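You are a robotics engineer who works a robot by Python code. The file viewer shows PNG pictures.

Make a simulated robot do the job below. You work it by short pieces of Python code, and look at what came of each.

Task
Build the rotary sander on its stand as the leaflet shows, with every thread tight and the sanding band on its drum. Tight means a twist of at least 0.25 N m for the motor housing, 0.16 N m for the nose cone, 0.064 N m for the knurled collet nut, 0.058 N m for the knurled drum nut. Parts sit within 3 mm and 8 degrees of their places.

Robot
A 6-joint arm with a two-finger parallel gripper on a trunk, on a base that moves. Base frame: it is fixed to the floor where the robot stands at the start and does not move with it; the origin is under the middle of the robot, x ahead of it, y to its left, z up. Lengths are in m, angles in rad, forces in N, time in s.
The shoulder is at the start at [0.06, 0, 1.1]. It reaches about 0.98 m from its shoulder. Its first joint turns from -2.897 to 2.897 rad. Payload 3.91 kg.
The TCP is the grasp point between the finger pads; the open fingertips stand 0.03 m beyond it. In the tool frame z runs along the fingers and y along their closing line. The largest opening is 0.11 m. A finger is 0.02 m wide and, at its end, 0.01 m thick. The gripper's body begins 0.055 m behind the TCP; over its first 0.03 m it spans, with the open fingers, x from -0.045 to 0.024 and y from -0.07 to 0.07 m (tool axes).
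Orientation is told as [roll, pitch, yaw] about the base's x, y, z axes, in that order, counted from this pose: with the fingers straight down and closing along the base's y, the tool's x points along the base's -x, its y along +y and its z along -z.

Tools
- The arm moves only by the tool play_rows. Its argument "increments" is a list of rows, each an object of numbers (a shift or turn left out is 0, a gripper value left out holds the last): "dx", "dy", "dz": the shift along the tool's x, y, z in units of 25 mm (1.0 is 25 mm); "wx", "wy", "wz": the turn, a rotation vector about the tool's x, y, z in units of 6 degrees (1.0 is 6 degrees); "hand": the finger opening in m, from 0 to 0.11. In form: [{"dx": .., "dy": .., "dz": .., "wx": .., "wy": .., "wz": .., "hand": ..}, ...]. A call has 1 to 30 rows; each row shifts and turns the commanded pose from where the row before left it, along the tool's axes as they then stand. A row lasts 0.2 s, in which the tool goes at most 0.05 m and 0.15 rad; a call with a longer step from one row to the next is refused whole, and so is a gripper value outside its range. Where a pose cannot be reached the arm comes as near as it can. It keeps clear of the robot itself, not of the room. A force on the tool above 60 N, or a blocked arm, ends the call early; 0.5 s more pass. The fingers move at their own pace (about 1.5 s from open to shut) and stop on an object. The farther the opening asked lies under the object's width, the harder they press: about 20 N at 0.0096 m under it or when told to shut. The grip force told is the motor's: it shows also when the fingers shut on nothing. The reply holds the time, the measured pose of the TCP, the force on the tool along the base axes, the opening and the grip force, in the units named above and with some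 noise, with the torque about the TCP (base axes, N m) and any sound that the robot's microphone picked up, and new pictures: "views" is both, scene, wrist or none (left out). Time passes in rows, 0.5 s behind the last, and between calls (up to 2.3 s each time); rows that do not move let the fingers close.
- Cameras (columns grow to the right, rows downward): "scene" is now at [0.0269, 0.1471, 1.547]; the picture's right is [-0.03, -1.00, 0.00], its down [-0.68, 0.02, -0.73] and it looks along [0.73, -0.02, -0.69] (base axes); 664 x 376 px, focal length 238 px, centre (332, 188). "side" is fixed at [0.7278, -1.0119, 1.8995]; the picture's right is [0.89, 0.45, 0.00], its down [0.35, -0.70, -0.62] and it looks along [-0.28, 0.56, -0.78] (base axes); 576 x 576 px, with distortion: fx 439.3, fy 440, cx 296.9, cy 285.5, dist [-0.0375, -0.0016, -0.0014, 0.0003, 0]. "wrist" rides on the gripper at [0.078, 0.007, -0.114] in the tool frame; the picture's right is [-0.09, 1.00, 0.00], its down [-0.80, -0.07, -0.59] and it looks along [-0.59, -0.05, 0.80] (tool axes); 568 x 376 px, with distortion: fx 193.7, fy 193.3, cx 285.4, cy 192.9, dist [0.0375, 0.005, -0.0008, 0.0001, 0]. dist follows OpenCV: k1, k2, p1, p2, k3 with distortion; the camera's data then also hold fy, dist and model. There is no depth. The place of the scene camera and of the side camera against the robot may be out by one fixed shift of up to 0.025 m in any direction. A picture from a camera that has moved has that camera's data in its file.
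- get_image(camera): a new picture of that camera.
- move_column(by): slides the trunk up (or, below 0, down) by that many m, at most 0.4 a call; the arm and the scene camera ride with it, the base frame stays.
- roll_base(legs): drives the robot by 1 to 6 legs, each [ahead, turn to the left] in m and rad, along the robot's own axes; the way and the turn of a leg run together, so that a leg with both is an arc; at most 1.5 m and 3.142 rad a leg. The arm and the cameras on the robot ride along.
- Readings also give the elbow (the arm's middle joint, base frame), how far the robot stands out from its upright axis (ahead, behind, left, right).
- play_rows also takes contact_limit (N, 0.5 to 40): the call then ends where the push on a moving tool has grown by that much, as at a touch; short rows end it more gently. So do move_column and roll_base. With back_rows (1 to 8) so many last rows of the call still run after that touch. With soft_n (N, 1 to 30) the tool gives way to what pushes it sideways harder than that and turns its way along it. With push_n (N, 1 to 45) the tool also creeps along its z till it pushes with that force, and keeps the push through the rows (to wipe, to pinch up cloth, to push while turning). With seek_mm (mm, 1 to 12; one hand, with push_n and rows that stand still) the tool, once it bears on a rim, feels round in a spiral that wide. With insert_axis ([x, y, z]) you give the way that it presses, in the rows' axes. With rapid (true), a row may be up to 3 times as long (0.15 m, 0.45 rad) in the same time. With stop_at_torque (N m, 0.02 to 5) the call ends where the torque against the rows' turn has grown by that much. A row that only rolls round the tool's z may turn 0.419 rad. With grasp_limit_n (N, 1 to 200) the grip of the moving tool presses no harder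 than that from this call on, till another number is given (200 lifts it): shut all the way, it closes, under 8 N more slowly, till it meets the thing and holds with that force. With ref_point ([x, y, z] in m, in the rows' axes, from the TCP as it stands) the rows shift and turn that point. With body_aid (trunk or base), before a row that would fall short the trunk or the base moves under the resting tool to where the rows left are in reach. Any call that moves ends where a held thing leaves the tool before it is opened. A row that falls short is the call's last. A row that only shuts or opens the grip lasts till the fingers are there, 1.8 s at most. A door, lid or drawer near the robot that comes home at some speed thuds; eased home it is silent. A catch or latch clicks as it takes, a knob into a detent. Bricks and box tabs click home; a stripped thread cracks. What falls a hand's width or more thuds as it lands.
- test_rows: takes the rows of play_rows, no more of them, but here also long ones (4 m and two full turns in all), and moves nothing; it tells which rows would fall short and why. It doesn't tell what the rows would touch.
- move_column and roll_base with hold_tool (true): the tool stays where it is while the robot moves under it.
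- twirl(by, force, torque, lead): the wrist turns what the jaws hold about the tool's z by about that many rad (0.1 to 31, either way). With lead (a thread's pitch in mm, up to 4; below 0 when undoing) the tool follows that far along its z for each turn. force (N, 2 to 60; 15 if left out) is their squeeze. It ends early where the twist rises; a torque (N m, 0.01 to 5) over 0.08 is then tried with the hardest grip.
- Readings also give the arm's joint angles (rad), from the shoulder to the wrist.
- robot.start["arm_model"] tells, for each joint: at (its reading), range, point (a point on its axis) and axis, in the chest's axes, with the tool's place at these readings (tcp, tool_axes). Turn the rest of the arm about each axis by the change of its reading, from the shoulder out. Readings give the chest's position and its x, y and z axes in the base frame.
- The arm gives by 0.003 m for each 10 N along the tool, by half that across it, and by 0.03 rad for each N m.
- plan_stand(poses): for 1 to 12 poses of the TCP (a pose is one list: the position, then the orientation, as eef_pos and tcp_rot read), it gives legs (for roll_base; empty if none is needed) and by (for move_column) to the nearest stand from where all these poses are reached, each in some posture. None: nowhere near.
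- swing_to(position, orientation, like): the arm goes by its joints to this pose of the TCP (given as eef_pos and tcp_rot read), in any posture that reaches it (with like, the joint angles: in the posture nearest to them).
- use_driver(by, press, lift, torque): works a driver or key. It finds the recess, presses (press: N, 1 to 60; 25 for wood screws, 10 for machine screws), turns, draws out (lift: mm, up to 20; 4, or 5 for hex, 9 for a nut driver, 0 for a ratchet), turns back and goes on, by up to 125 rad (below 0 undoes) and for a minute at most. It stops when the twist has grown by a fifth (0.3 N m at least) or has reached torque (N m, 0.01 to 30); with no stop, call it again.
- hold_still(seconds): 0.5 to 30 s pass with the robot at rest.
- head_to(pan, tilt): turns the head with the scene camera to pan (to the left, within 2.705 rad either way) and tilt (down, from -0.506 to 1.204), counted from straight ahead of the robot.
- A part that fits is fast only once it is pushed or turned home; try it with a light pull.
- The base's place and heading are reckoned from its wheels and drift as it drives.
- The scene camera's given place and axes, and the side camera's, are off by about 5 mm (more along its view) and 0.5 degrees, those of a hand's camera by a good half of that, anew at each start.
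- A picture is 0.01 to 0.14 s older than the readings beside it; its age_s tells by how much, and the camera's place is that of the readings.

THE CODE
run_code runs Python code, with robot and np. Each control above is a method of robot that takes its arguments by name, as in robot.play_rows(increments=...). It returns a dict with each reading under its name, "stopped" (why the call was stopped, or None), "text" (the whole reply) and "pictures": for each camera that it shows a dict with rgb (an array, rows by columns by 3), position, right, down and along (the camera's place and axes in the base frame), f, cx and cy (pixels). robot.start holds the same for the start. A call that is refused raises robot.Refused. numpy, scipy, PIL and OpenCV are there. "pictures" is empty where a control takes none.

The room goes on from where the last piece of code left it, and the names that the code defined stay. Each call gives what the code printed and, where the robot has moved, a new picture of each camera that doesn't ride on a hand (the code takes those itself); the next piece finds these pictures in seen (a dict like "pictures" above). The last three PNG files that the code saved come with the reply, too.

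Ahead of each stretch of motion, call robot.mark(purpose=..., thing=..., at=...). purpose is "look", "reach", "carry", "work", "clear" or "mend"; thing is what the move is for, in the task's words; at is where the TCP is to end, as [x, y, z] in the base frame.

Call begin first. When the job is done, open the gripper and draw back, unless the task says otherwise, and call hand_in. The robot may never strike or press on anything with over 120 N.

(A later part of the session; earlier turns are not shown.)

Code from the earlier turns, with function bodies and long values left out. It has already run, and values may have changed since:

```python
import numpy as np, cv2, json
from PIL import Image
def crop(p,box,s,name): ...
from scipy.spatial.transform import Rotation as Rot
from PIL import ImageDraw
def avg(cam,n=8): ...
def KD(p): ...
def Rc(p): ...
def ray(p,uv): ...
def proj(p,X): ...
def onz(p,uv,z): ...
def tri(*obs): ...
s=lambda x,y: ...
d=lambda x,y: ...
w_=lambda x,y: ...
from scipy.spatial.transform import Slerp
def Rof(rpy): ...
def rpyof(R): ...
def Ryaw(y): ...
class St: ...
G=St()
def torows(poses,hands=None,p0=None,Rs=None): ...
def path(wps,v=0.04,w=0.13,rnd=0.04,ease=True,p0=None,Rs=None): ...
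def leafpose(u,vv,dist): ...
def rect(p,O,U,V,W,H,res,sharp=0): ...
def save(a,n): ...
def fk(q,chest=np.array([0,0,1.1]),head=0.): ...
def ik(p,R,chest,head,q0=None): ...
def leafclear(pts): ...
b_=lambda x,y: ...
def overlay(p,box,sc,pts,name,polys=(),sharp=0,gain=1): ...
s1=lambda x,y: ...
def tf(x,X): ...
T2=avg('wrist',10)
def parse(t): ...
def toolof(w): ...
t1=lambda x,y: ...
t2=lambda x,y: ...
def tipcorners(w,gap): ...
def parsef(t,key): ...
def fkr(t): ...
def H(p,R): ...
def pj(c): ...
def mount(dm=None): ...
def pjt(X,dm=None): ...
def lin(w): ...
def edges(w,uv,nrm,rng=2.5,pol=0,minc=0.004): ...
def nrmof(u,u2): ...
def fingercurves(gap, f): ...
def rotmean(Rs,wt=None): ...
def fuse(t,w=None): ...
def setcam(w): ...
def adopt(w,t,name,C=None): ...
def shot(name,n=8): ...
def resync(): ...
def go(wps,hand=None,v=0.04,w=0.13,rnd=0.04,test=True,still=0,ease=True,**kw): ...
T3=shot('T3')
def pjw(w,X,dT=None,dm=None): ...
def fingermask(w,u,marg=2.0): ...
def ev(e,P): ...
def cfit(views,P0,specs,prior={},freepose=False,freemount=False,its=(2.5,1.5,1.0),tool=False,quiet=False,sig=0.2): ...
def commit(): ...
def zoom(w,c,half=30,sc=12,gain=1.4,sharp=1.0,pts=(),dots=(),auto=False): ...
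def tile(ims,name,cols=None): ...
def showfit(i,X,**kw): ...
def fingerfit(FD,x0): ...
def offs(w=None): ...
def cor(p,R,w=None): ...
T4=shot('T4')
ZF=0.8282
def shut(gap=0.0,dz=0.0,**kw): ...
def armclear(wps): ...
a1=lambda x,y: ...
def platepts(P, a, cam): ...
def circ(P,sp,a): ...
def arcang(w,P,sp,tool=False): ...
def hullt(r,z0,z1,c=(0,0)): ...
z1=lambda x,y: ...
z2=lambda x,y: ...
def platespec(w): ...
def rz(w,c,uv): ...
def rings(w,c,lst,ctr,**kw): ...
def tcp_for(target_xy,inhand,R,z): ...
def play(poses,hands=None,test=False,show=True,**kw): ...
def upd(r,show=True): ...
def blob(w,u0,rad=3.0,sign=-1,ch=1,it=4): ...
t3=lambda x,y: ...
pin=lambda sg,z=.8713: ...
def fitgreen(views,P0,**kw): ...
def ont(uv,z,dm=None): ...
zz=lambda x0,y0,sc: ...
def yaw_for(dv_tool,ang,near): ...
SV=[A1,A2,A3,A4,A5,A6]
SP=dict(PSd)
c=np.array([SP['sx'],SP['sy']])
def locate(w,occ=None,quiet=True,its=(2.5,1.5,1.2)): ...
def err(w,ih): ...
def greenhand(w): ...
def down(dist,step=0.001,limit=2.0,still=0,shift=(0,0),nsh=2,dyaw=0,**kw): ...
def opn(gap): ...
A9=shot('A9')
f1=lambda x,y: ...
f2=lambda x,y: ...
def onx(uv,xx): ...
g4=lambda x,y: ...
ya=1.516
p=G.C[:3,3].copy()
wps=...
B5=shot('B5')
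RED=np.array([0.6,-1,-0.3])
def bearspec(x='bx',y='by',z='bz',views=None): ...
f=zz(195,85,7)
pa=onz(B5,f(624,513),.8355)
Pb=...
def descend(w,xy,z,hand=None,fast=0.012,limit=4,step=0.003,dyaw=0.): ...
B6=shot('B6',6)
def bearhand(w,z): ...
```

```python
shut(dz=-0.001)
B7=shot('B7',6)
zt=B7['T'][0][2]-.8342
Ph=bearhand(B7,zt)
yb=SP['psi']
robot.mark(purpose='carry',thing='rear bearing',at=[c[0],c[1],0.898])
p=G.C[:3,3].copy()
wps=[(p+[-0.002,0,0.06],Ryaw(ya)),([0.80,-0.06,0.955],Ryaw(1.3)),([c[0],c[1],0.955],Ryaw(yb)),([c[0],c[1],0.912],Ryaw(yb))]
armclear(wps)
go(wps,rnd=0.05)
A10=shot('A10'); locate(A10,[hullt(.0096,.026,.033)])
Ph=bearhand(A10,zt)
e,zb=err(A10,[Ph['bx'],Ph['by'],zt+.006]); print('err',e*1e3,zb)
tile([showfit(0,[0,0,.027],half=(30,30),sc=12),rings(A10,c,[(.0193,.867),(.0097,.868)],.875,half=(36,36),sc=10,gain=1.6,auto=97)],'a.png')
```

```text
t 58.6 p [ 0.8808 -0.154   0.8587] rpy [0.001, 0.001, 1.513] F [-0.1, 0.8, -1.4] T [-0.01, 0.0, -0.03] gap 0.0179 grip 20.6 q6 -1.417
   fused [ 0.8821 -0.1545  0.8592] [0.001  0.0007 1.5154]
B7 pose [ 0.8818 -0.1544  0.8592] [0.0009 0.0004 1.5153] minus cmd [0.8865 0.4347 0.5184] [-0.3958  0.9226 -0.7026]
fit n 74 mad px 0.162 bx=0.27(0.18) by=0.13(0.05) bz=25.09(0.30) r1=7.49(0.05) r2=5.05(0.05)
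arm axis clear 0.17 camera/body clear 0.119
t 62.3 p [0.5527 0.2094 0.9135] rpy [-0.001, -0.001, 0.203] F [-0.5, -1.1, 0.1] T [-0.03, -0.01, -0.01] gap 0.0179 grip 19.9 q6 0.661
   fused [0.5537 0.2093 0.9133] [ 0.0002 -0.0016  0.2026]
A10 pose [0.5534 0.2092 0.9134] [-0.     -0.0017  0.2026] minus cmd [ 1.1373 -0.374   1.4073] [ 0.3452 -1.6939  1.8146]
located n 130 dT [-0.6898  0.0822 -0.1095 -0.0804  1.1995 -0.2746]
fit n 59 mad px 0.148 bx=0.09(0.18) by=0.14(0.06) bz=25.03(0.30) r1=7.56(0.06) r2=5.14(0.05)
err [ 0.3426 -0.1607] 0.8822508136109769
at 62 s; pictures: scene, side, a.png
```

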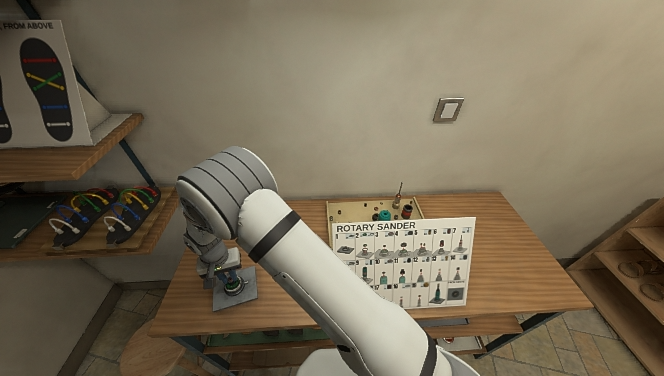

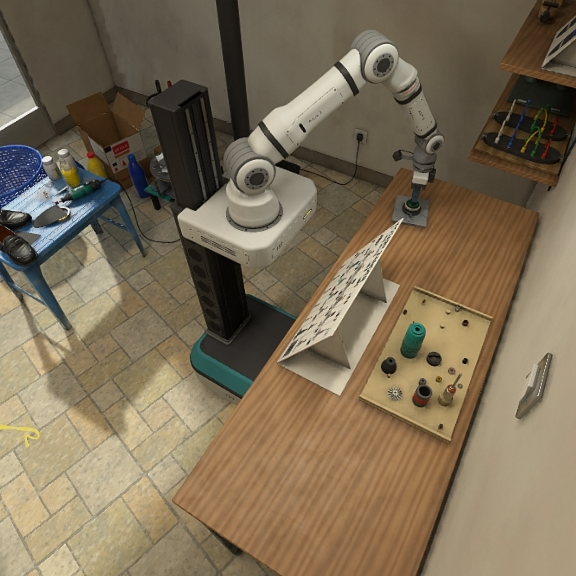

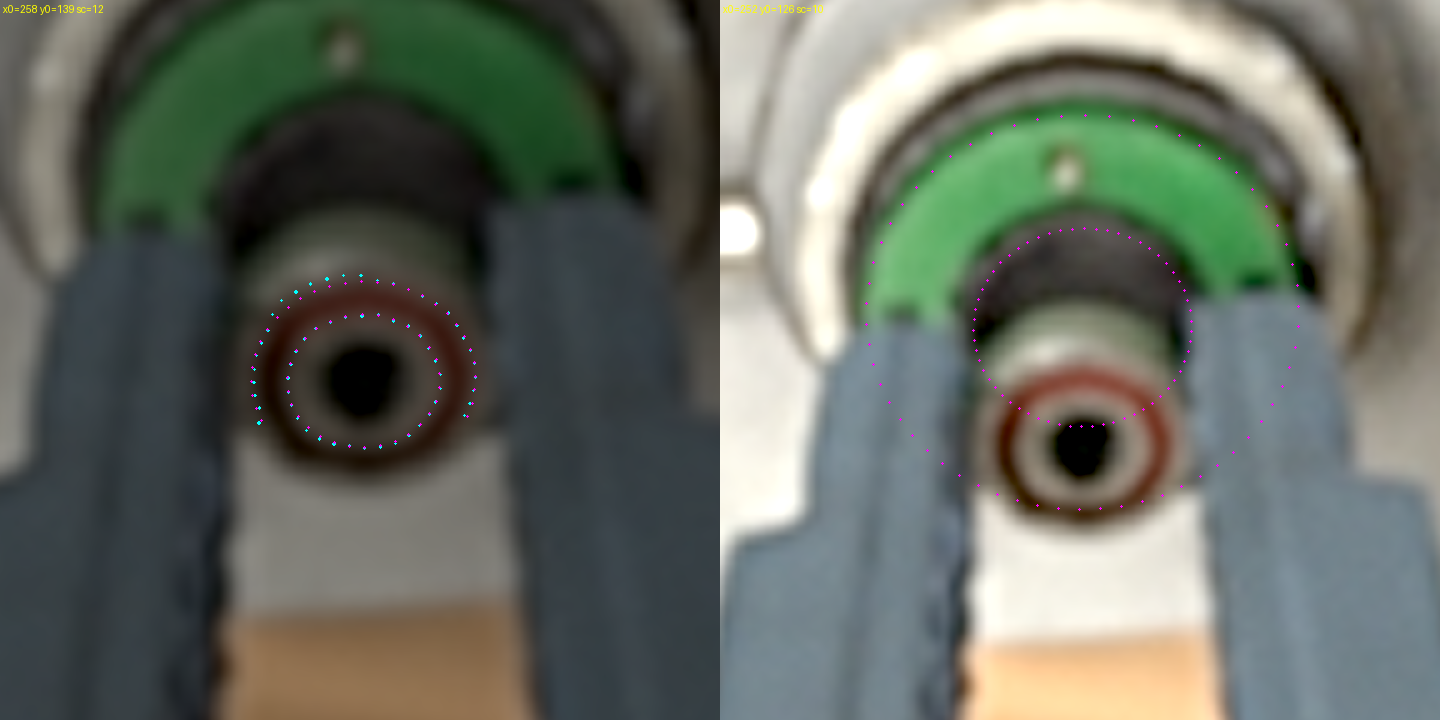

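```python
A9['occ']=[]
gs=[('gx','gy','gz','go',[(-100,100)],[1,-0.8,1],[A9,A10]),('gx','gy','gz','gi','all',[-0.6,1,-0.3],[A9,A10])]
gs=[('gx','gy','gz','go','far',[1,-0.3,1],[A9]),('gx','gy','gz','go',[(60,110),(-110,-60)],[0.6,-1,0.3],[A9,A10]),('gx','gy','gz','gi','all',[-0.6,1,-0.3],[A9,A10])]
P0=dict(SP); P0.update(gx=.5526,gy=.2092,gz=.867,go=.0193,gi=.0118)
Pj=cfit(SV,P0,[platespec(w) for w in SV]+gs,prior=dict(psi=.1,pt=0),freepose=True,freemount=True,its=(1.5,1.2))
i9=[i for i,w in enumerate(SV) if w is A9][0]; i10=[i for i,w in enumerate(SV) if w is A10][0]
tile([showfit(i,[.5526,.209,.867],half=36,sc=10,auto=97) for i in(i9,i10)],'a.png')
```

```text
fit n 1383 mad px 0.201 sx=552.39(0.19) sy=209.57(0.17) pz=830.81(0.57) pa=59.48(0.16) pb=69.67(0.19) psi=199.93(1.03) gx=552.75(0.20) gy=209.48(0.19) gz=866.54(0.54) go=19.16(0.08) gi=12.11(0.05)
dT [[ 0.6846 -0.1126 -0.0357 -0.1115 -0.9691 -0.6491]
 [ 0.3506  0.2871  0.6174  0.2319 -0.188  -0.5911]
 [ 0.0509  0.5058 -0.3417  0.5516 -0.4765 -0.3616]
 [ 0.1018  0.1628 -0.1256 -0.0329  0.0909  0.1177]
 [ 0.5137 -0.4191 -0.2594 -0.4608 -0.4114 -1.0517]
 [-0.7245 -0.2373 -0.1534 -0.3856  0.7351  0.6037]
 [-0.2047 -0.1999  0.0647 -0.312   0.2951  0.0917]
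 [-0.4025 -0.1513  0.2952 -0.2104  0.1932  0.8297]
 [ 0.1153  0.0092  0.0554 -0.099  -0.4454  1.0533]
 [-0.483   0.157  -0.1157 -0.2888  1.2044 -0.5547]]
dm [ 0.6809 -1.7826  2.2136 -2.4402 -1.2115  3.2363] [0.1839 0.1817 0.4013 0.783  0.8598 0.9454]
at 62 s; pictures: a.png
```

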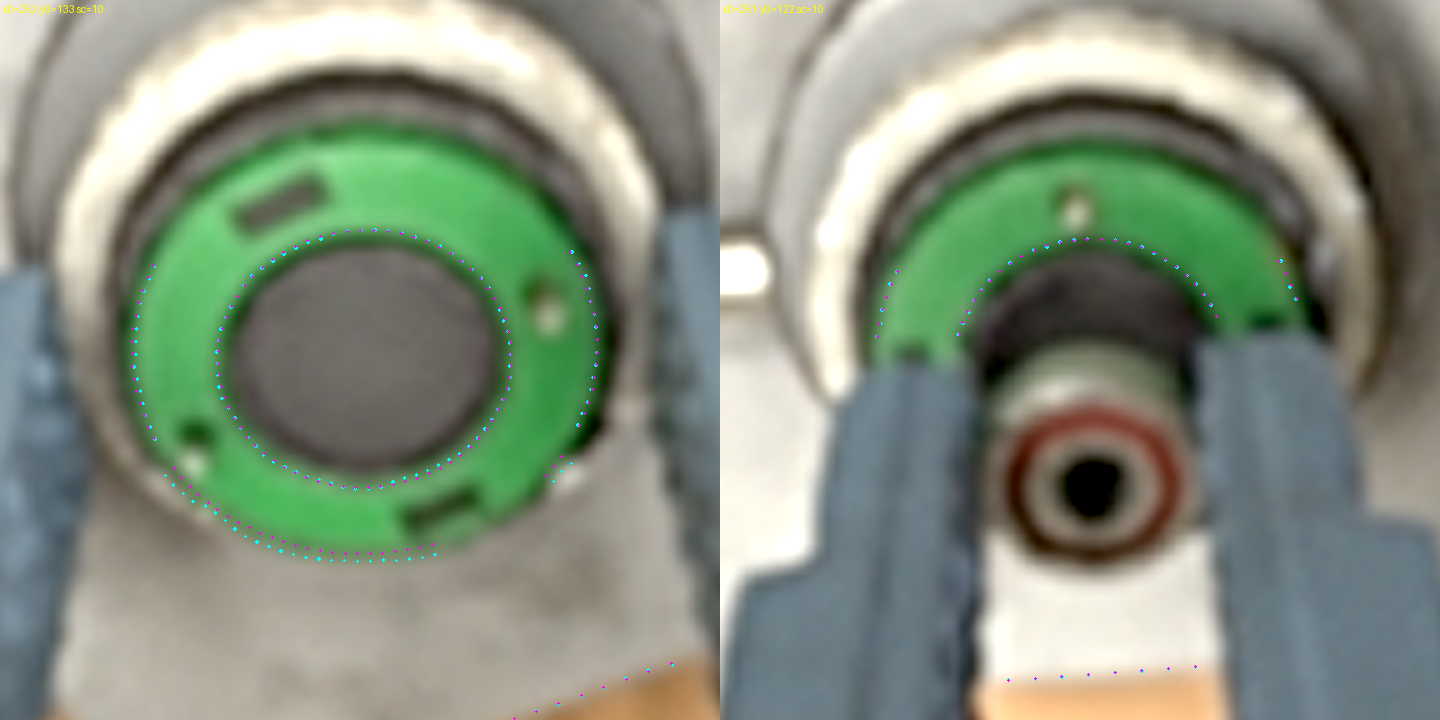

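```python
commit(); SP={k:Pj[k] for k in SP}; c=np.array([0.5526,0.2095])
Ph=bearhand(A10,zt); ih=[Ph['bx'],Ph['by'],zt+.006]
e,zb=err(A10,ih); print('err',e*1e3,zb)
p=G.C[:3,3]-np.r_[e,zb-0.8715]
go([(p,G.C[:3,:3].copy())],v=0.008,still=2)
A11=shot('A11'); locate(A11,A10['occ']); e,zb=err(A11,ih); print('err',e*1e3,zb)
r=down(0.008,0.0008,3,shift=-e,nsh=1)
A12=shot('A12'); locate(A12,A10['occ']); e,zb=err(A12,ih); print('err',e*1e3,zb)
Ph=bearhand(A12,zt)
tile([rings(w,c,[(.0193,.8665),(.0097,.868)],.872,half=(36,36),sc=10,gain=1.6,auto=97) for w in(A11,A12)],'a.png')
```

```text
fit n 59 mad px 0.148 bx=0.11(0.18) by=0.15(0.06) bz=25.03(0.30) r1=7.56(0.06) r2=5.14(0.05)
err [ 0.1477 -0.0573] 0.882244558691962
t 63.3 p [0.5526 0.2086 0.9021] rpy [-0.001, -0.001, 0.203] F [0.21, -0.64, -0.25] T [-0.02, -0.01, 0.06] gap 0.0179 grip 20.3 q6 0.66
   fused [0.5532 0.2085 0.9024] [ 0.0002 -0.0015  0.2032]
A11 pose [0.5529 0.2086 0.9023] [ 0.0007 -0.002   0.203 ] minus cmd [ 0.8543 -1.0001  1.0326] [ 1.0468 -1.8513  2.2057]
located n 130 dT [-0.3272 -0.1138  0.389  -0.2854  0.8742 -0.4445]
err [-0.1122 -0.875 ] 0.87163000580593
t 65.4 p [0.5518 0.21   0.8993] rpy [-0.001, -0.001, 0.203] F [-0.4, -0.2, 0.6] T [-0.03, 0.01, 0.01] gap 0.0179 grip 19.9 q6 0.661
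   >> stopped in row 8: the force on the tool changed by as much as was asked; the commanded pose now lies on the row's line, as far along as the tool got
   fused [0.5527 0.21   0.899 ] [ 0.0002 -0.0016  0.2038]
A12 pose [0.5525 0.2101 0.8986] [ 0.0004 -0.0014  0.2034] minus cmd [ 0.2729 -0.376   0.6687] [ 0.725  -1.3074  2.662 ]
located n 129 dT [-0.4075 -0.245   0.0748 -0.3021  0.7068 -0.7025]
err [-0.6734  0.4823] 0.8676063839408269
fit n 74 mad px 0.166 bx=0.18(0.18) by=0.17(0.05) bz=25.09(0.30) r1=7.46(0.05) r2=5.11(0.05)
at 65 s; pictures: scene, side, a.png
```

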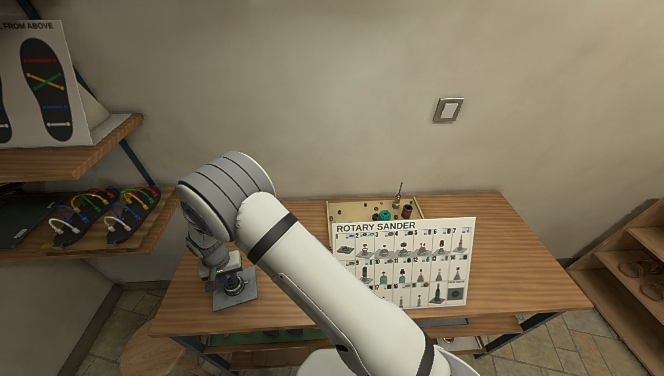

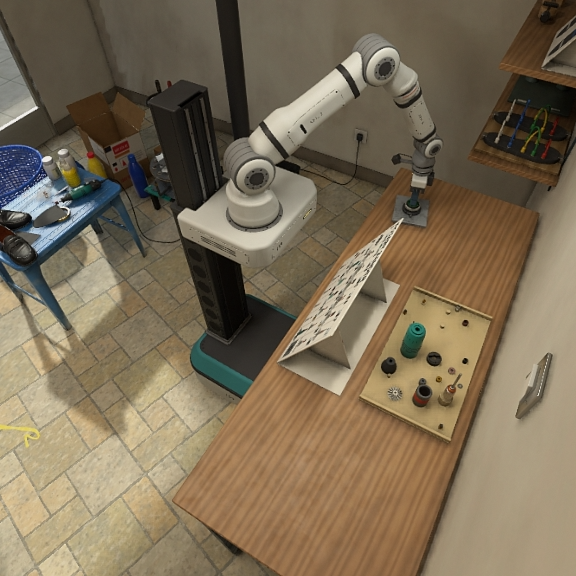

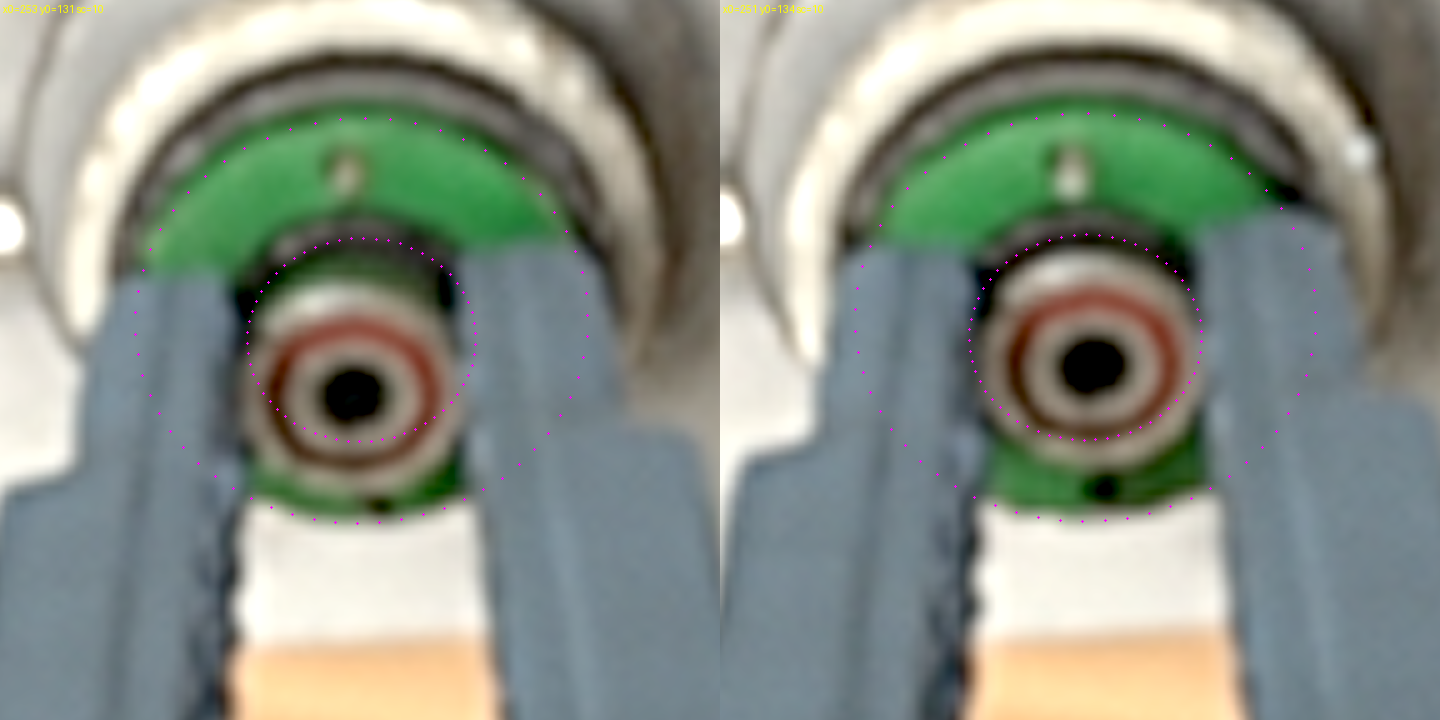

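```python
def press(n_,force,shift=(0,0),dyaw=0.,nsh=1,**kw):
    p=G.C[:3,3].copy(); R=G.C[:3,:3].copy(); sh=np.array([shift[0],shift[1],0.])
    ps=[(p+sh*min(1,(i+1)/nsh),Rot.from_euler('z',dyaw*min(1,(i+1)/nsh)).as_matrix()@R) for i in range(n_)]
    return play(ps,push_n=force,**kw)
r=press(5,3,shift=-e*0.9)
A13=shot('A13'); locate(A13,A10['occ']); Ph=bearhand(A13,zt); e,zb=err(A13,[Ph['bx'],Ph['by'],zt+.006]); print('err',e*1e3,zb)
tile([rings(w,c,[(.0193,.8665),(.0097,.868)],.872,half=(36,36),sc=10,gain=1.6,auto=97) for w in(A13,)],'a.png')
```

```text
t 66.5 p [0.5521 0.2096 0.8993] rpy [-0.001, -0.001, 0.205] F [-1.84, 1.53, 2.9] T [0.0, 0.06, 0.01] gap 0.0179 grip 19.8 q6 0.656
   fused [0.5531 0.2095 0.8991] [ 0.0009 -0.0011  0.2049]
A13 pose [0.5529 0.2096 0.899 ] [ 0.0012 -0.0012  0.2046] minus cmd [ 0.1021 -0.4537  1.0342] [ 1.3866 -0.8945  3.8252]
located n 128 dT [-0.4972 -0.0912 -0.3009 -0.1242  0.9666 -0.9239]
fit n 74 mad px 0.167 bx=0.15(0.18) by=0.15(0.05) bz=25.08(0.30) r1=7.47(0.05) r2=5.12(0.05)
err [-0.3901  0.1458] 0.8676405027748199
at 67 s; pictures: scene, side, a.png
```

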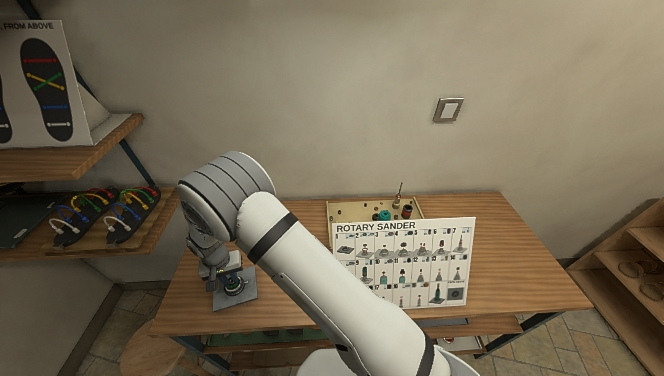

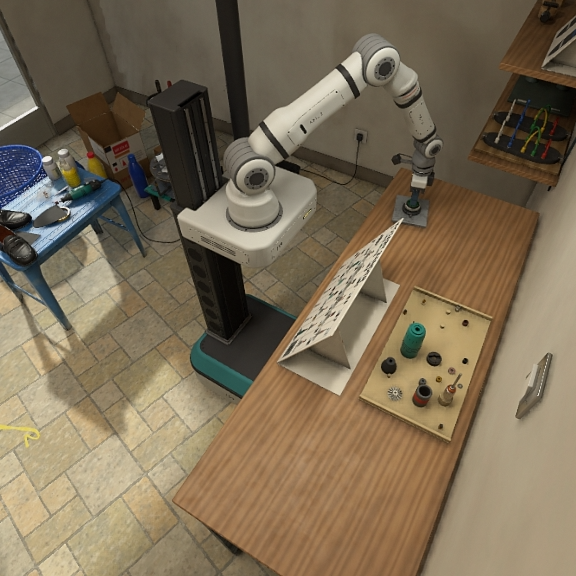

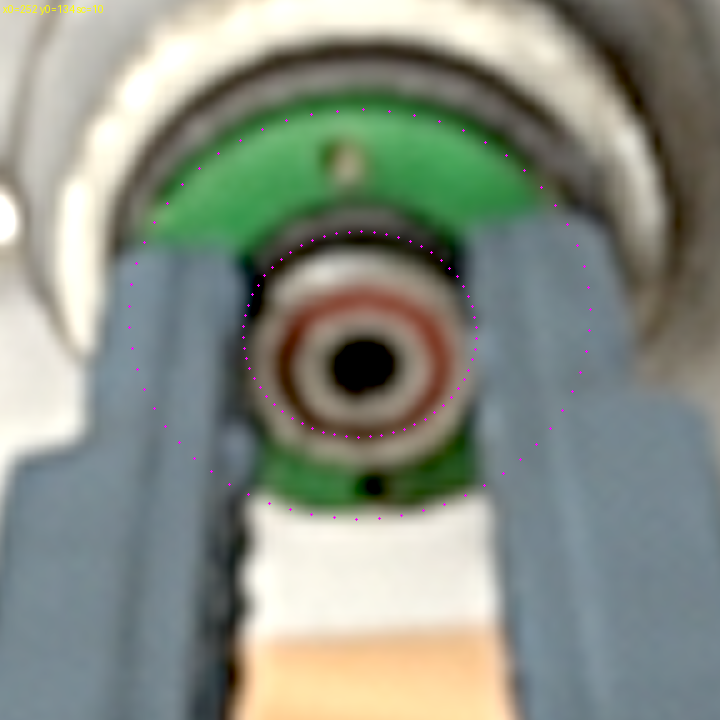

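```python
robot.mark(purpose='clear',thing='rear bearing',at=[c[0],c[1],0.90])
shut(gap=0.026,dz=0.0009)
A14=shot('A14'); locate(A14,[])
Pb=cfit([A14],dict(bx=c[0],by=c[1],bz=.871,r1=.0075,r2=.0051),bearspec(),prior=dict(bx=2e-4,by=1e-3,r1=1e-4,r2=1e-4),its=(3,1.5,1))
tile([showfit(0,[c[0],c[1],.872],half=36,sc=10,auto=97),rings(A14,c,[(.0193,.8665),(.0097,.868)],.872,half=(36,36),sc=10,gain=1.6,auto=97)],'a.png')
```

```text
t 67.2 p [0.5539 0.2094 0.8974] rpy [-0.001, 0.001, 0.205] F [-0.6, 0.3, 0.4] T [0.02, 0.0, 0.02] gap 0.0256 grip 0.2 q6 0.656
   fused [0.5544 0.2093 0.8976] [0.0002 0.0009 0.2043]
A14 pose [0.5539 0.2093 0.8976] [0.0006 0.0007 0.2041] minus cmd [ 1.0977 -0.7001 -1.2317] [0.3999 0.8374 3.2985]
located n 129 dT [-0.2956  0.1262  0.0001  0.1103  0.6002 -0.6012]
fit n 74 mad px 0.117 bx=552.61(0.20) by=209.71(0.06) bz=871.46(0.36) r1=7.45(0.05) r2=5.13(0.05)
at 67 s; pictures: scene, side, a.png
```

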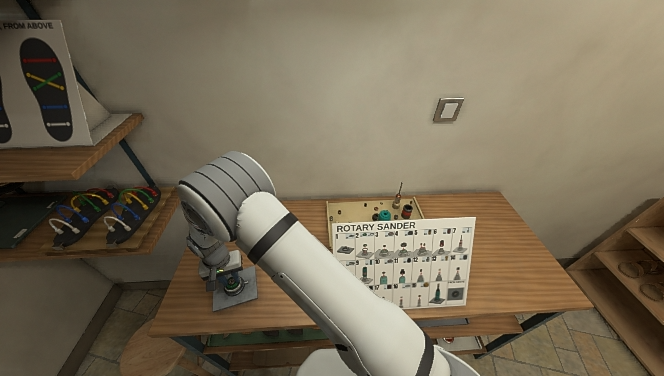

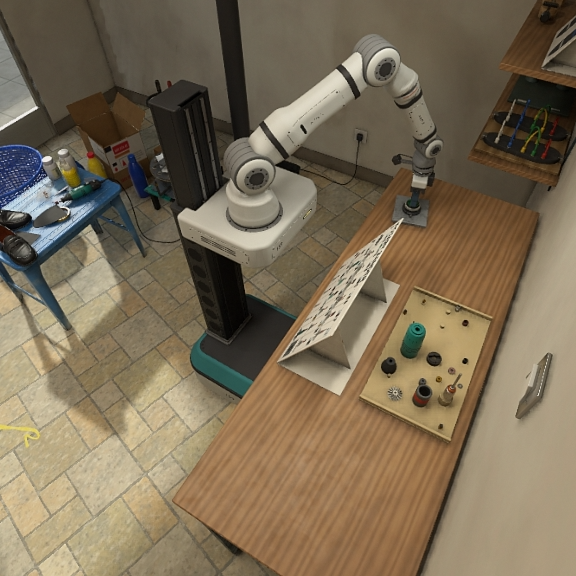

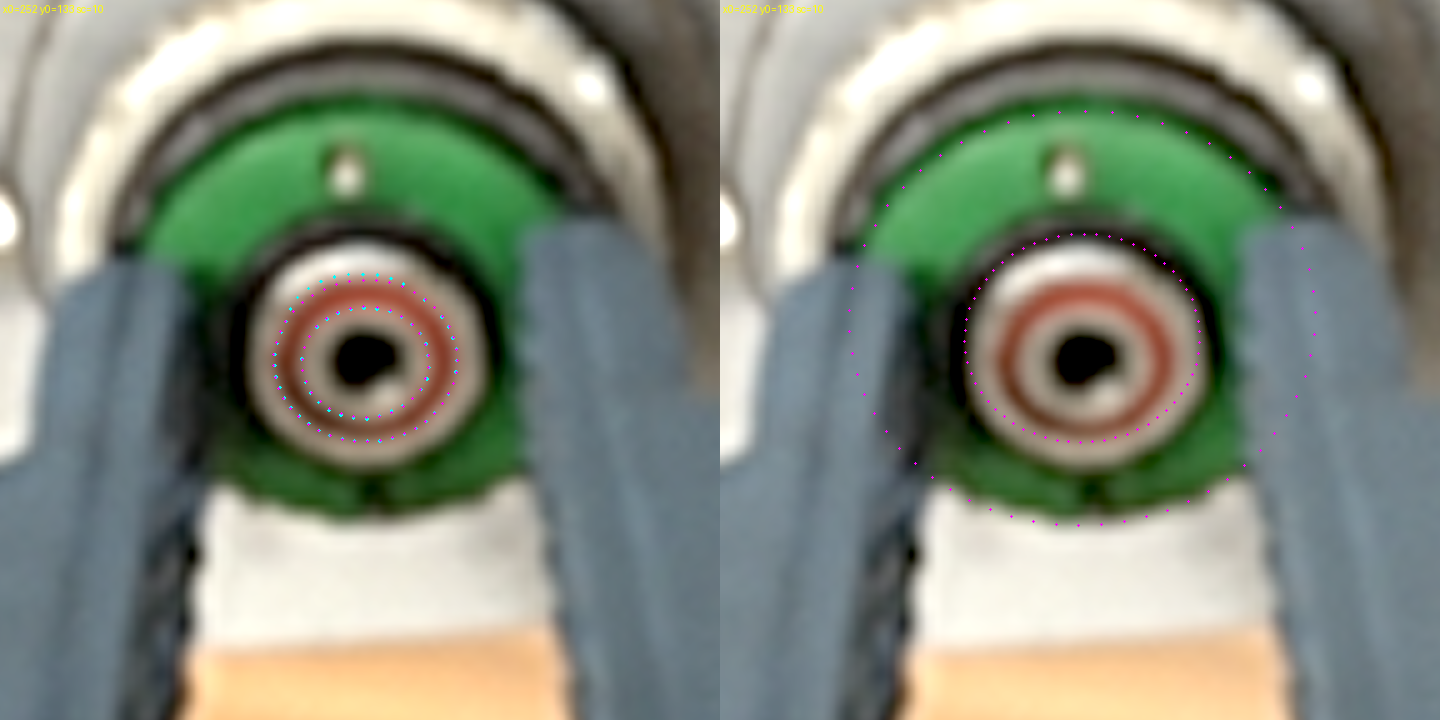

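```python
def top(w,cx,cy,z,half=0.025,res=0.0001,gain=2.0,sharp=1.5,auto=None,grid=0.005):
    # plan view: right = -y, up = +x
    a=rect(w,np.array([cx+half,cy+half,z]),np.array([0,-1.,0]),np.array([-1.,0,0]),2*half,2*half,res,sharp).astype(float)
    t_=np.percentile(a,auto) if auto else 255
    im=Image.fromarray((255*np.clip(a/t_,0,1)**(1/gain)).astype(np.uint8)); dr=ImageDraw.Draw(im)
    if grid:
        for i in np.arange(-int(half/grid),int(half/grid)+1):
            for j in np.arange(-int(half/grid),int(half/grid)+1):
                x,y=(half+i*grid)/res,(half+j*grid)/res; dr.point([x,y],fill=(255,0,255)) if (i or j) else dr.ellipse([x-2,y-2,x+2,y+2],fill=(255,0,255))
    return im
tile([top(w,.7905,-.337,z,gain=1.3,auto=45) for z in(.840,.844) for w in(T2,T3,T4)],'a.png',3)
```

```text
at 67 s; pictures: a.png
```

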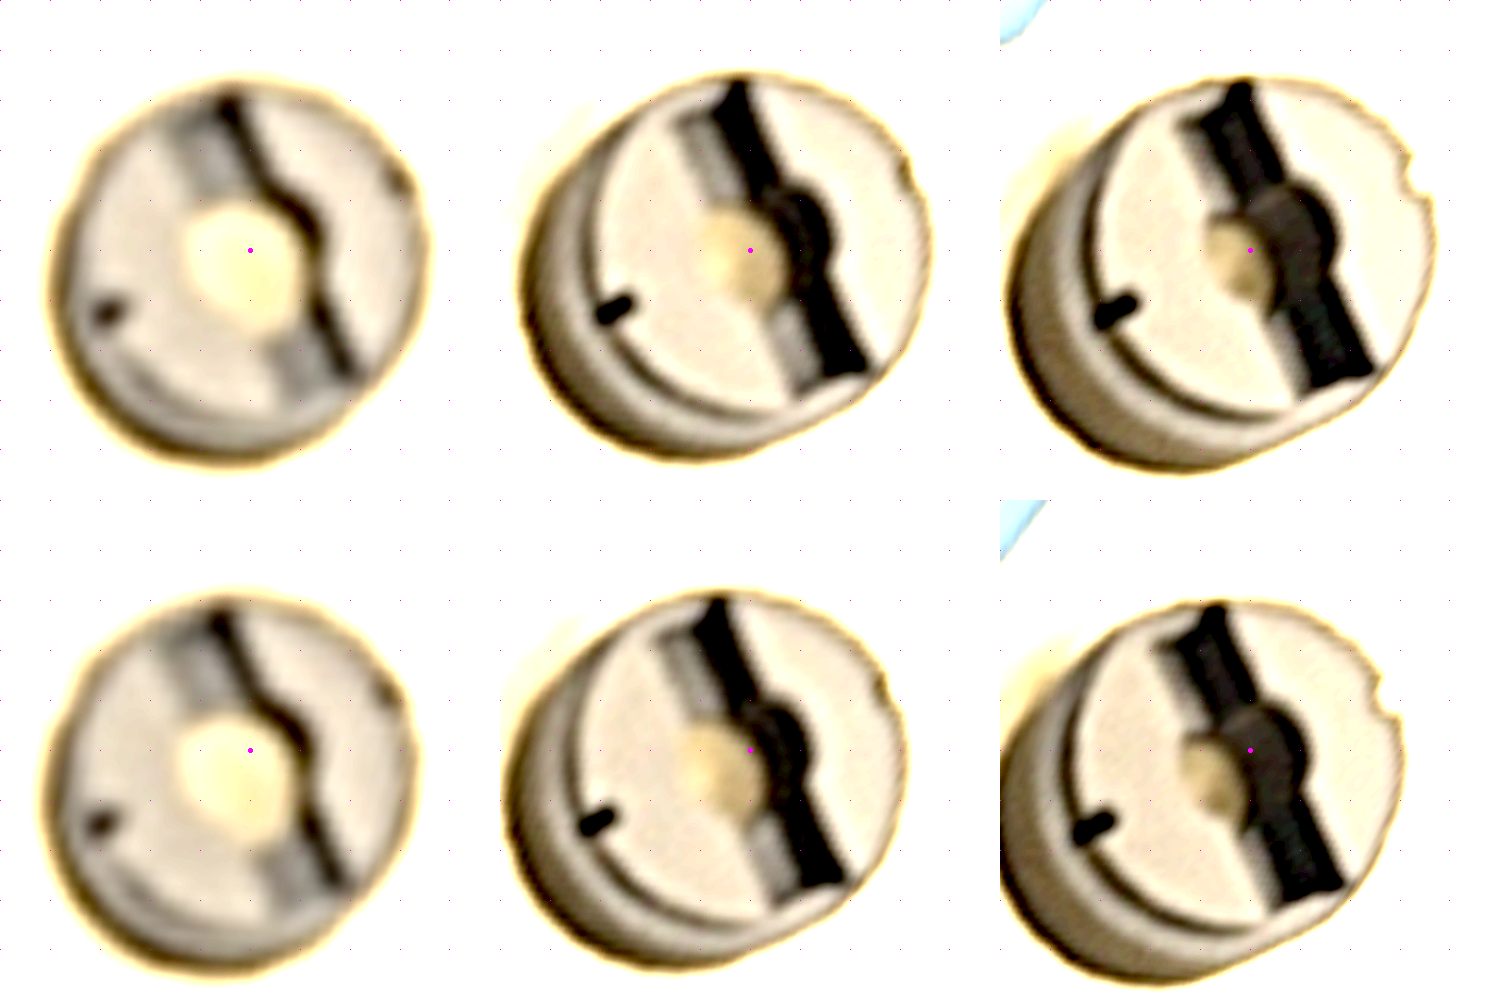

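```python
robot.mark(purpose='reach',thing='brush holder',at=[.7905,-.337,0.861])
p=G.C[:3,3].copy(); yh=0.1
wps=[(p+[0,0,0.06],Ryaw(.2)),([0.76,-0.03,0.975],Ryaw(yh)),([0.7900,-0.337,0.96],Ryaw(yh)),([0.7900,-0.337,0.888],Ryaw(yh))]
armclear(wps)
go(wps,hand=0.05,rnd=0.05,still=1)
B8=shot('B8')
Ph=cfit([B8],dict(hx=.7905,hy=-.337,hz=.8395,hb=ZF,hr=.019),[('hx','hy','hz','hr',[(80,130),(-130,-80)],1),('hx','hy','hb','hr','near',1)],prior=dict(hb=0,hz=5e-4,hr=3e-4),its=(3,1.5,1))
tile([showfit(0,[.7905,-.337,.835],half=(50,40),sc=9,gain=2),top(B8,Ph['hx'],Ph['hy'],.842,gain=1.3,auto=45,res=0.00007)],'a.png')
```

```text
arm axis clear 0.17 camera/body clear 0.103
t 71.6 p [ 0.7899 -0.3391  0.8883] rpy [-0.002, 0.002, 0.104] F [-1.3, -0.2, -0.1] T [0.0, -0.02, 0.04] gap 0.0499 grip 0.0 q6 -0.288
   fused [ 0.7912 -0.3393  0.8879] [-0.001   0.0023  0.1041]
B8 pose [ 0.7909 -0.3392  0.8879] [-0.0009  0.0022  0.1038] minus cmd [ 0.9445 -2.1912 -0.134 ] [-1.0986  2.1273  3.7701]
fit n 34 mad px 0.195 hx=791.49(0.17) hy=-337.11(0.08) hz=839.28(0.44) hr=19.13(0.10)
at 72 s; pictures: scene, side, a.png
```

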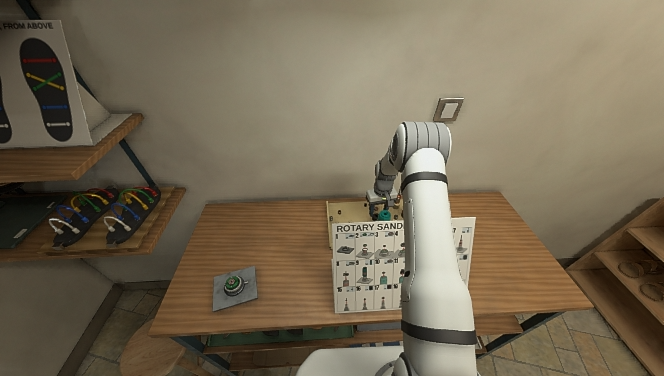

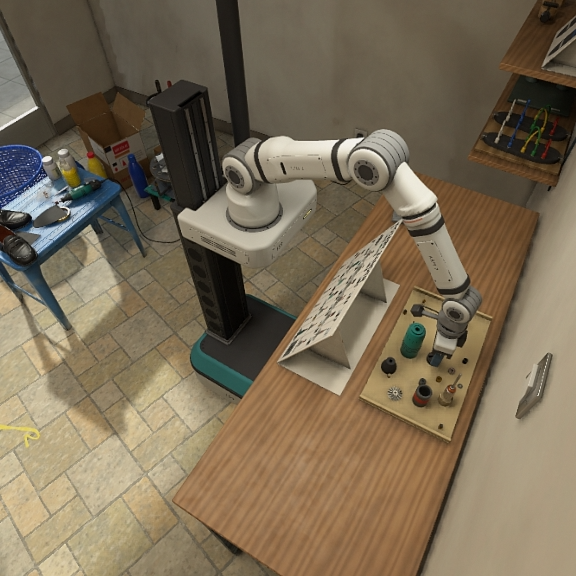

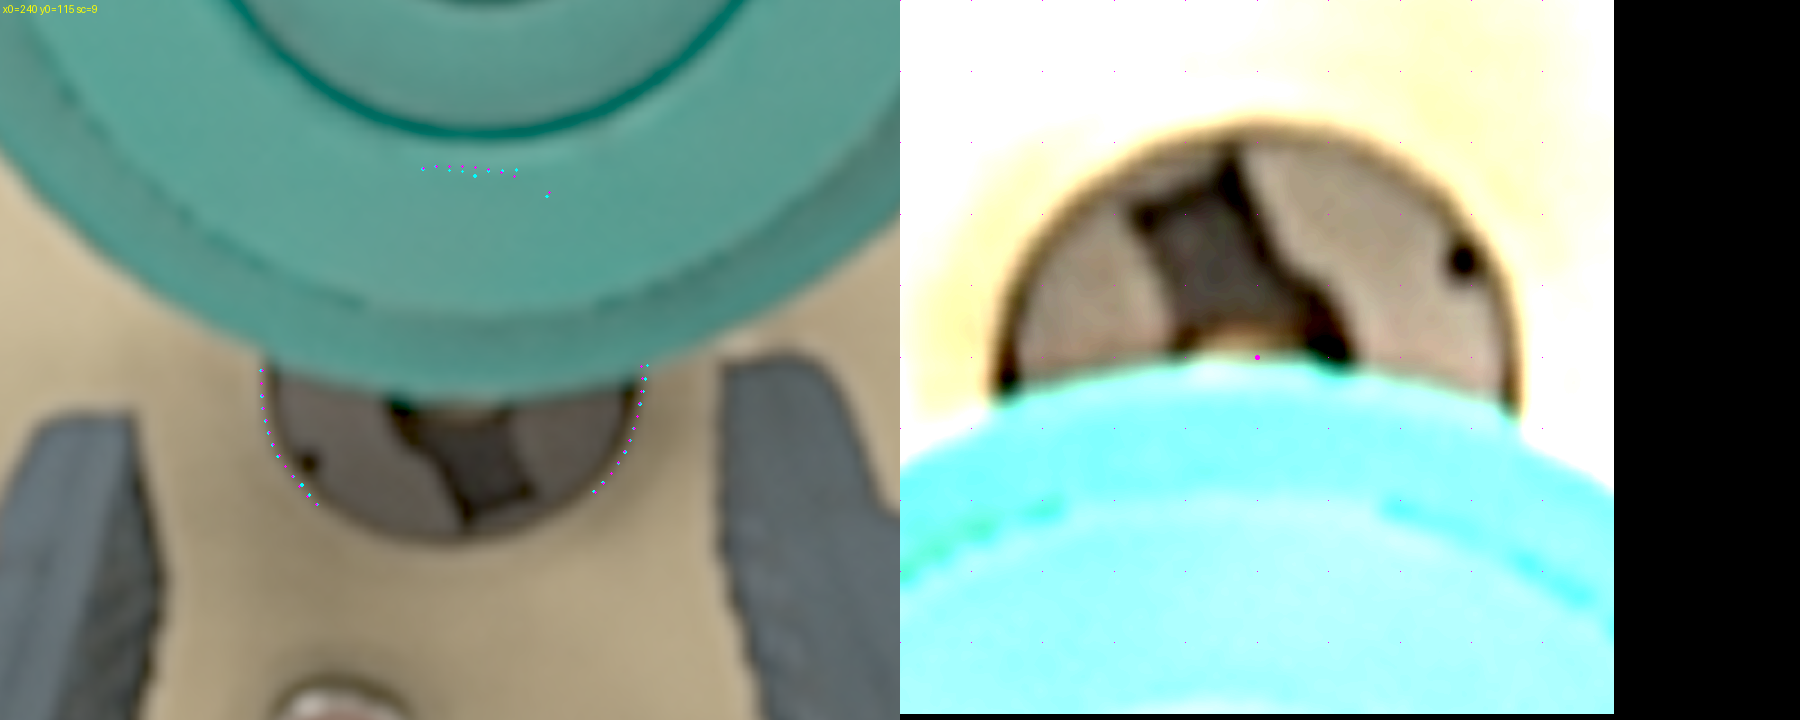

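```python
r=descend(B8,(0.7912,-0.3371),0.8615,hand=0.047,step=0.004)
assert not r['stopped']
shut()
B9=shot('B9',4); zb_h=B9['T'][0][2]-ZF; print(zb_h)
yp=yh+SP['psi']+np.pi-np.radians(113.3)
robot.mark(purpose='carry',thing='brush holder',at=[c[0],c[1],0.90])
p=G.C[:3,3].copy()
wps=[(p+[0.002,0,0.075],Ryaw(yh)),([0.78,-0.2,0.97],Ryaw(yh)),([0.73,-0.0,0.975],Ryaw(0.55)),([c[0],c[1],0.965],Ryaw(yp)),([c[0],c[1],0.922],Ryaw(yp))]
armclear(wps)
go(wps,rnd=0.05,still=1)
A15=shot('A15'); locate(A15,[hullt(.0193,.018,.034)])
def toptool(w,z,half=0.025,res=0.00007,gain=1.3,auto=45,sharp=1.5,cx=0,cy=0,grid=0.005):
    t,R=mount(); v=dict(w); v['position']=t; v['right'],v['down'],v['along']=R[:,0],R[:,1],R[:,2]
    a=rect(v,np.array([cx+half,cy-half,z]),np.array([0,1.,0]),np.array([-1.,0,0]),2*half,2*half,res,sharp).astype(float)
    t_=np.percentile(a,auto) if auto else 255
    im=Image.fromarray((255*np.clip(a/t_,0,1)**(1/gain)).astype(np.uint8)); dr=ImageDraw.Draw(im)
    for i in np.arange(-int(half/grid),int(half/grid)+1):
        for j in np.arange(-int(half/grid),int(half/grid)+1):
            x,y=(half+i*grid)/res,(half+j*grid)/res; k=2 if not(i or j) else .8; dr.ellipse([x-k,y-k,x+k,y+k],fill=(255,0,255))
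    return im
tile([zoom(A15,(288,160),(50,50),7,gain=1.6,auto=97),toptool(A15,zb_h-.0138,auto=75)],'a.png')
```

```text
t 73.4 p [ 0.7907 -0.336   0.8612] rpy [-0.002, 0.002, 0.104] F [-0.2, 0.6, 0.2] T [0.01, 0.01, -0.04] gap 0.0467 grip 0.1 q6 -0.281
   fused [ 0.7917 -0.3359  0.8606] [-0.0011  0.0017  0.1036]
t 74.2 p [ 0.7913 -0.336   0.8598] rpy [-0.002, 0.002, 0.104] F [-0.05, 0.07, 0.7] T [-0.01, 0.02, 0.02] gap 0.0379 grip 20.5 q6 -0.281
   fused [ 0.7913 -0.3358  0.8604] [-0.0009  0.0022  0.1035]
B9 pose [ 0.7909 -0.3357  0.8604] [-0.0009  0.002   0.1034] minus cmd [ 0.5948 -0.7486 -1.2626] [-1.0807  1.9199  3.4508]
0.03217146419337691
arm axis clear 0.167 camera/body clear 0.09
t 78.6 p [0.5521 0.2084 0.9202] rpy [0.0, 0.003, 1.464] F [0.3, -0.1, 0.2] T [0.02, 0.02, 0.02] gap 0.0379 grip 20.4 q6 -0.604
   fused [0.5531 0.2084 0.9202] [0.0013 0.0018 1.4639]
A15 pose [0.553  0.2085 0.9204] [0.0016 0.0018 1.4638] minus cmd [ 0.4338 -1.0295 -1.6095] [-1.6583  1.8171 -0.301 ]
located n 115 dT [ 0.0781 -0.0757  0.1234 -0.2807 -0.1183  0.3887]
at 79 s; pictures: scene, side, a.png
```

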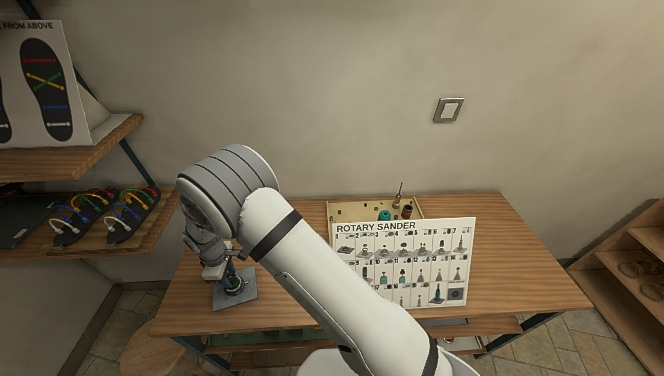

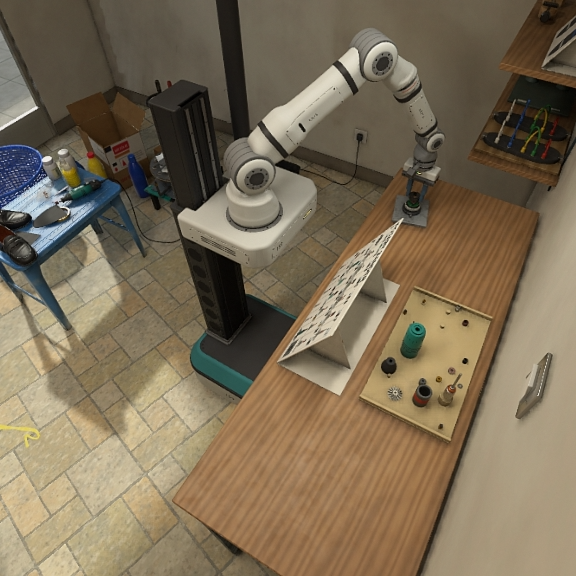

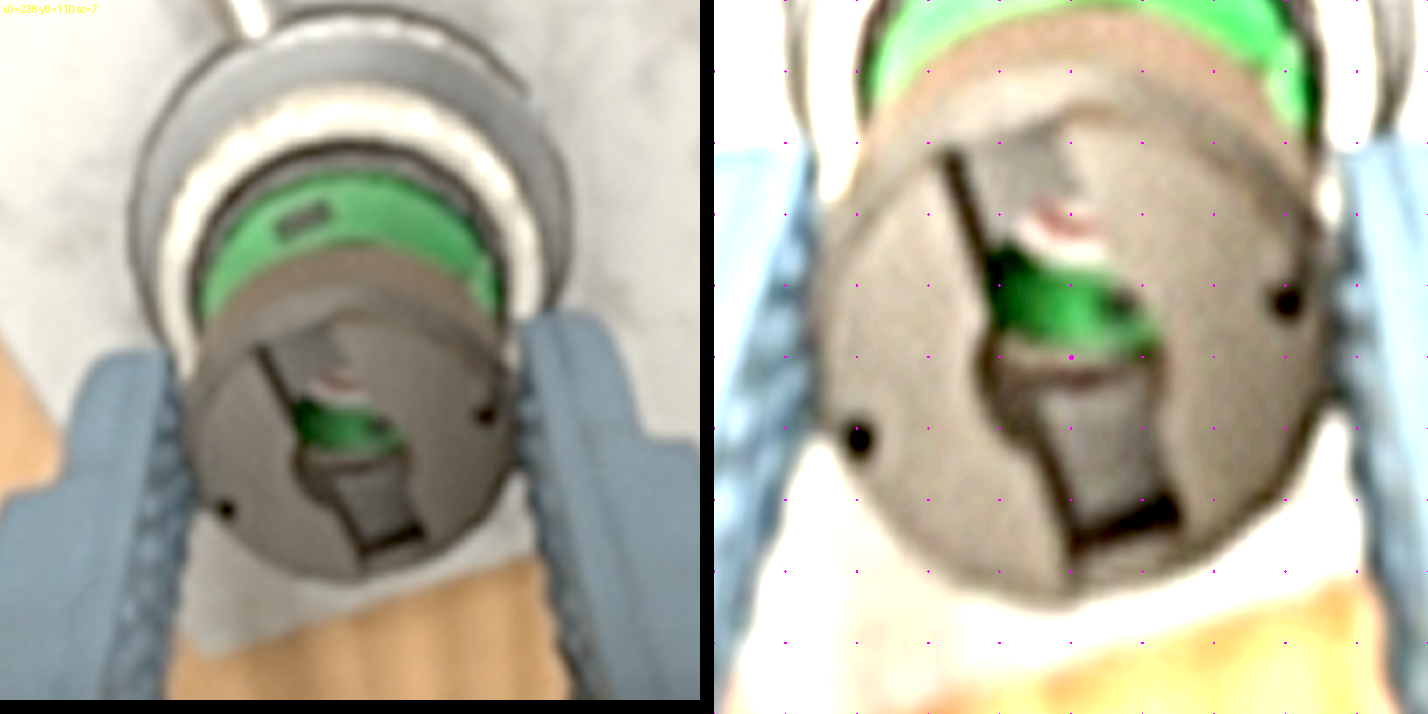

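```python
f=zz(238,110,7); zt_h=zb_h-.0138
hh=[ont(blob(A15,f(*u),3.0),zt_h) for u in((226,509),(486,414))]
def holeshand(w,hh,z):
    h=[ont(blob(w,pjt(q)[0],3.0),z) for q in hh]; m=(h[0]+h[1])/2; dv=w['T'][1]@(h[1]-h[0]); da=(np.arctan2(dv[1],dv[0])-SP['psi']+np.pi/2)%np.pi-np.pi/2
    print('holes mid',m*1e3,'sep',np.linalg.norm(dv)*1e3,'angle err deg',np.degrees(da)); return m,da
m,da=holeshand(A15,hh,zt_h)
Ph=cfit([A15],dict(x=0,y=0,z=zb_h,r=.0193),[('x','y','z','r',[(-50,50)],[-1,1,-0.2])],prior=dict(z=0,r=1e-4),tool=True,its=(2,1.2))
tile([showfit(0,[0,0,.025],half=40,sc=9,auto=97)],'a.png')
```

```text
holes mid [-0.6439 -0.6696 18.3715] sep 32.59587790667811 angle err deg -1.0366021266062135
fit n 30 mad px 0.248 x=0.17(0.13) y=0.20(0.13) r=19.30(0.10)
at 79 s; pictures: a.png
```

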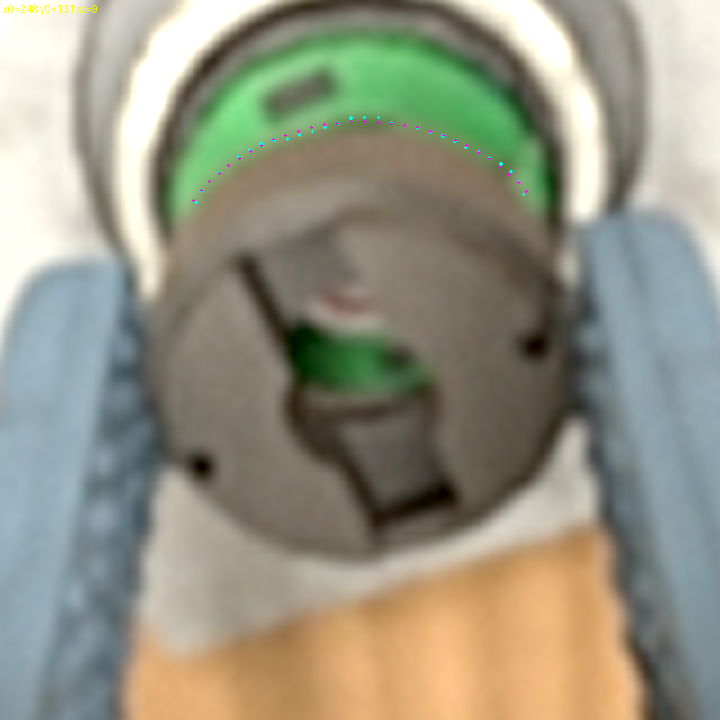

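```python
def hover(w,ih,zb_target,name,occ,v=0.008,dyaw=0.,still=1):
    e,zb=err(w,ih); p=G.C[:3,3]-np.r_[e,zb-zb_target]
    go([(p,Rot.from_euler('z',dyaw).as_matrix()@G.C[:3,:3])],v=v,still=still)
    w2=shot(name); locate(w2,occ); e,zb=err(w2,ih); print('err',e*1e3,zb); return w2,e,zb
def look(name,occ,ih,n=8):
    w2=shot(name,n); locate(w2,occ); e,zb=err(w2,ih); print('err',e*1e3,'bottom z',round(zb,4)); return w2,e,zb
ih=[-0.0001,0.0001,zb_h]
A16,e,zb=hover(A15,ih,0.8755,'A16',A15['occ'])
r=down(0.013,0.001,3,shift=-e*0.8,nsh=1)
A17,e,zb=look('A17',A15['occ'],ih)
tile([rings(w,c,[(.0193,.8665)],.875,half=(40,40),sc=9,gain=1.6,auto=97) for w in(A16,A17)],'a.png')
```

```text
t 79.6 p [0.5526 0.21   0.9079] rpy [0.0, 0.003, 1.463] F [-0.3, 0.8, 0.1] T [-0.01, -0.01, 0.0] gap 0.0379 grip 20.1 q6 -0.6
   fused [0.5536 0.2096 0.9076] [0.0004 0.0017 1.4627]
A16 pose [0.5532 0.2098 0.9079] [0.0006 0.0018 1.4627] minus cmd [ 1.0136 -0.8055 -1.2958] [-1.7653  0.796  -1.3733]
located n 126 dT [-0.681  -0.2682  0.0215 -0.2515  0.6382 -0.1552]
err [-0.1707  0.0291] 0.875711726860088
t 82.1 p [0.553  0.2095 0.9006] rpy [0.0, 0.003, 1.463] F [0.0, 0.2, 0.9] T [0.0, 0.0, 0.03] gap 0.0379 grip 19.5 q6 -0.6
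   >> stopped in row 10: the force on the tool changed by as much as was asked; the commanded pose now lies on the row's line, as far along as the tool got
   fused [0.5539 0.2096 0.9007] [-0.      0.001   1.4627]
A17 pose [0.5535 0.2099 0.9007] [0.0001 0.0013 1.4629] minus cmd [ 1.1363 -0.6775 -1.4836] [-1.2967  0.2446 -1.1218]
located n 125 dT [-0.3462 -0.5416 -0.3489 -0.2393  0.4188  0.2094]
err [ 0.4482 -0.1242] bottom z 0.8682
at 82 s; pictures: scene, side, a.png
```

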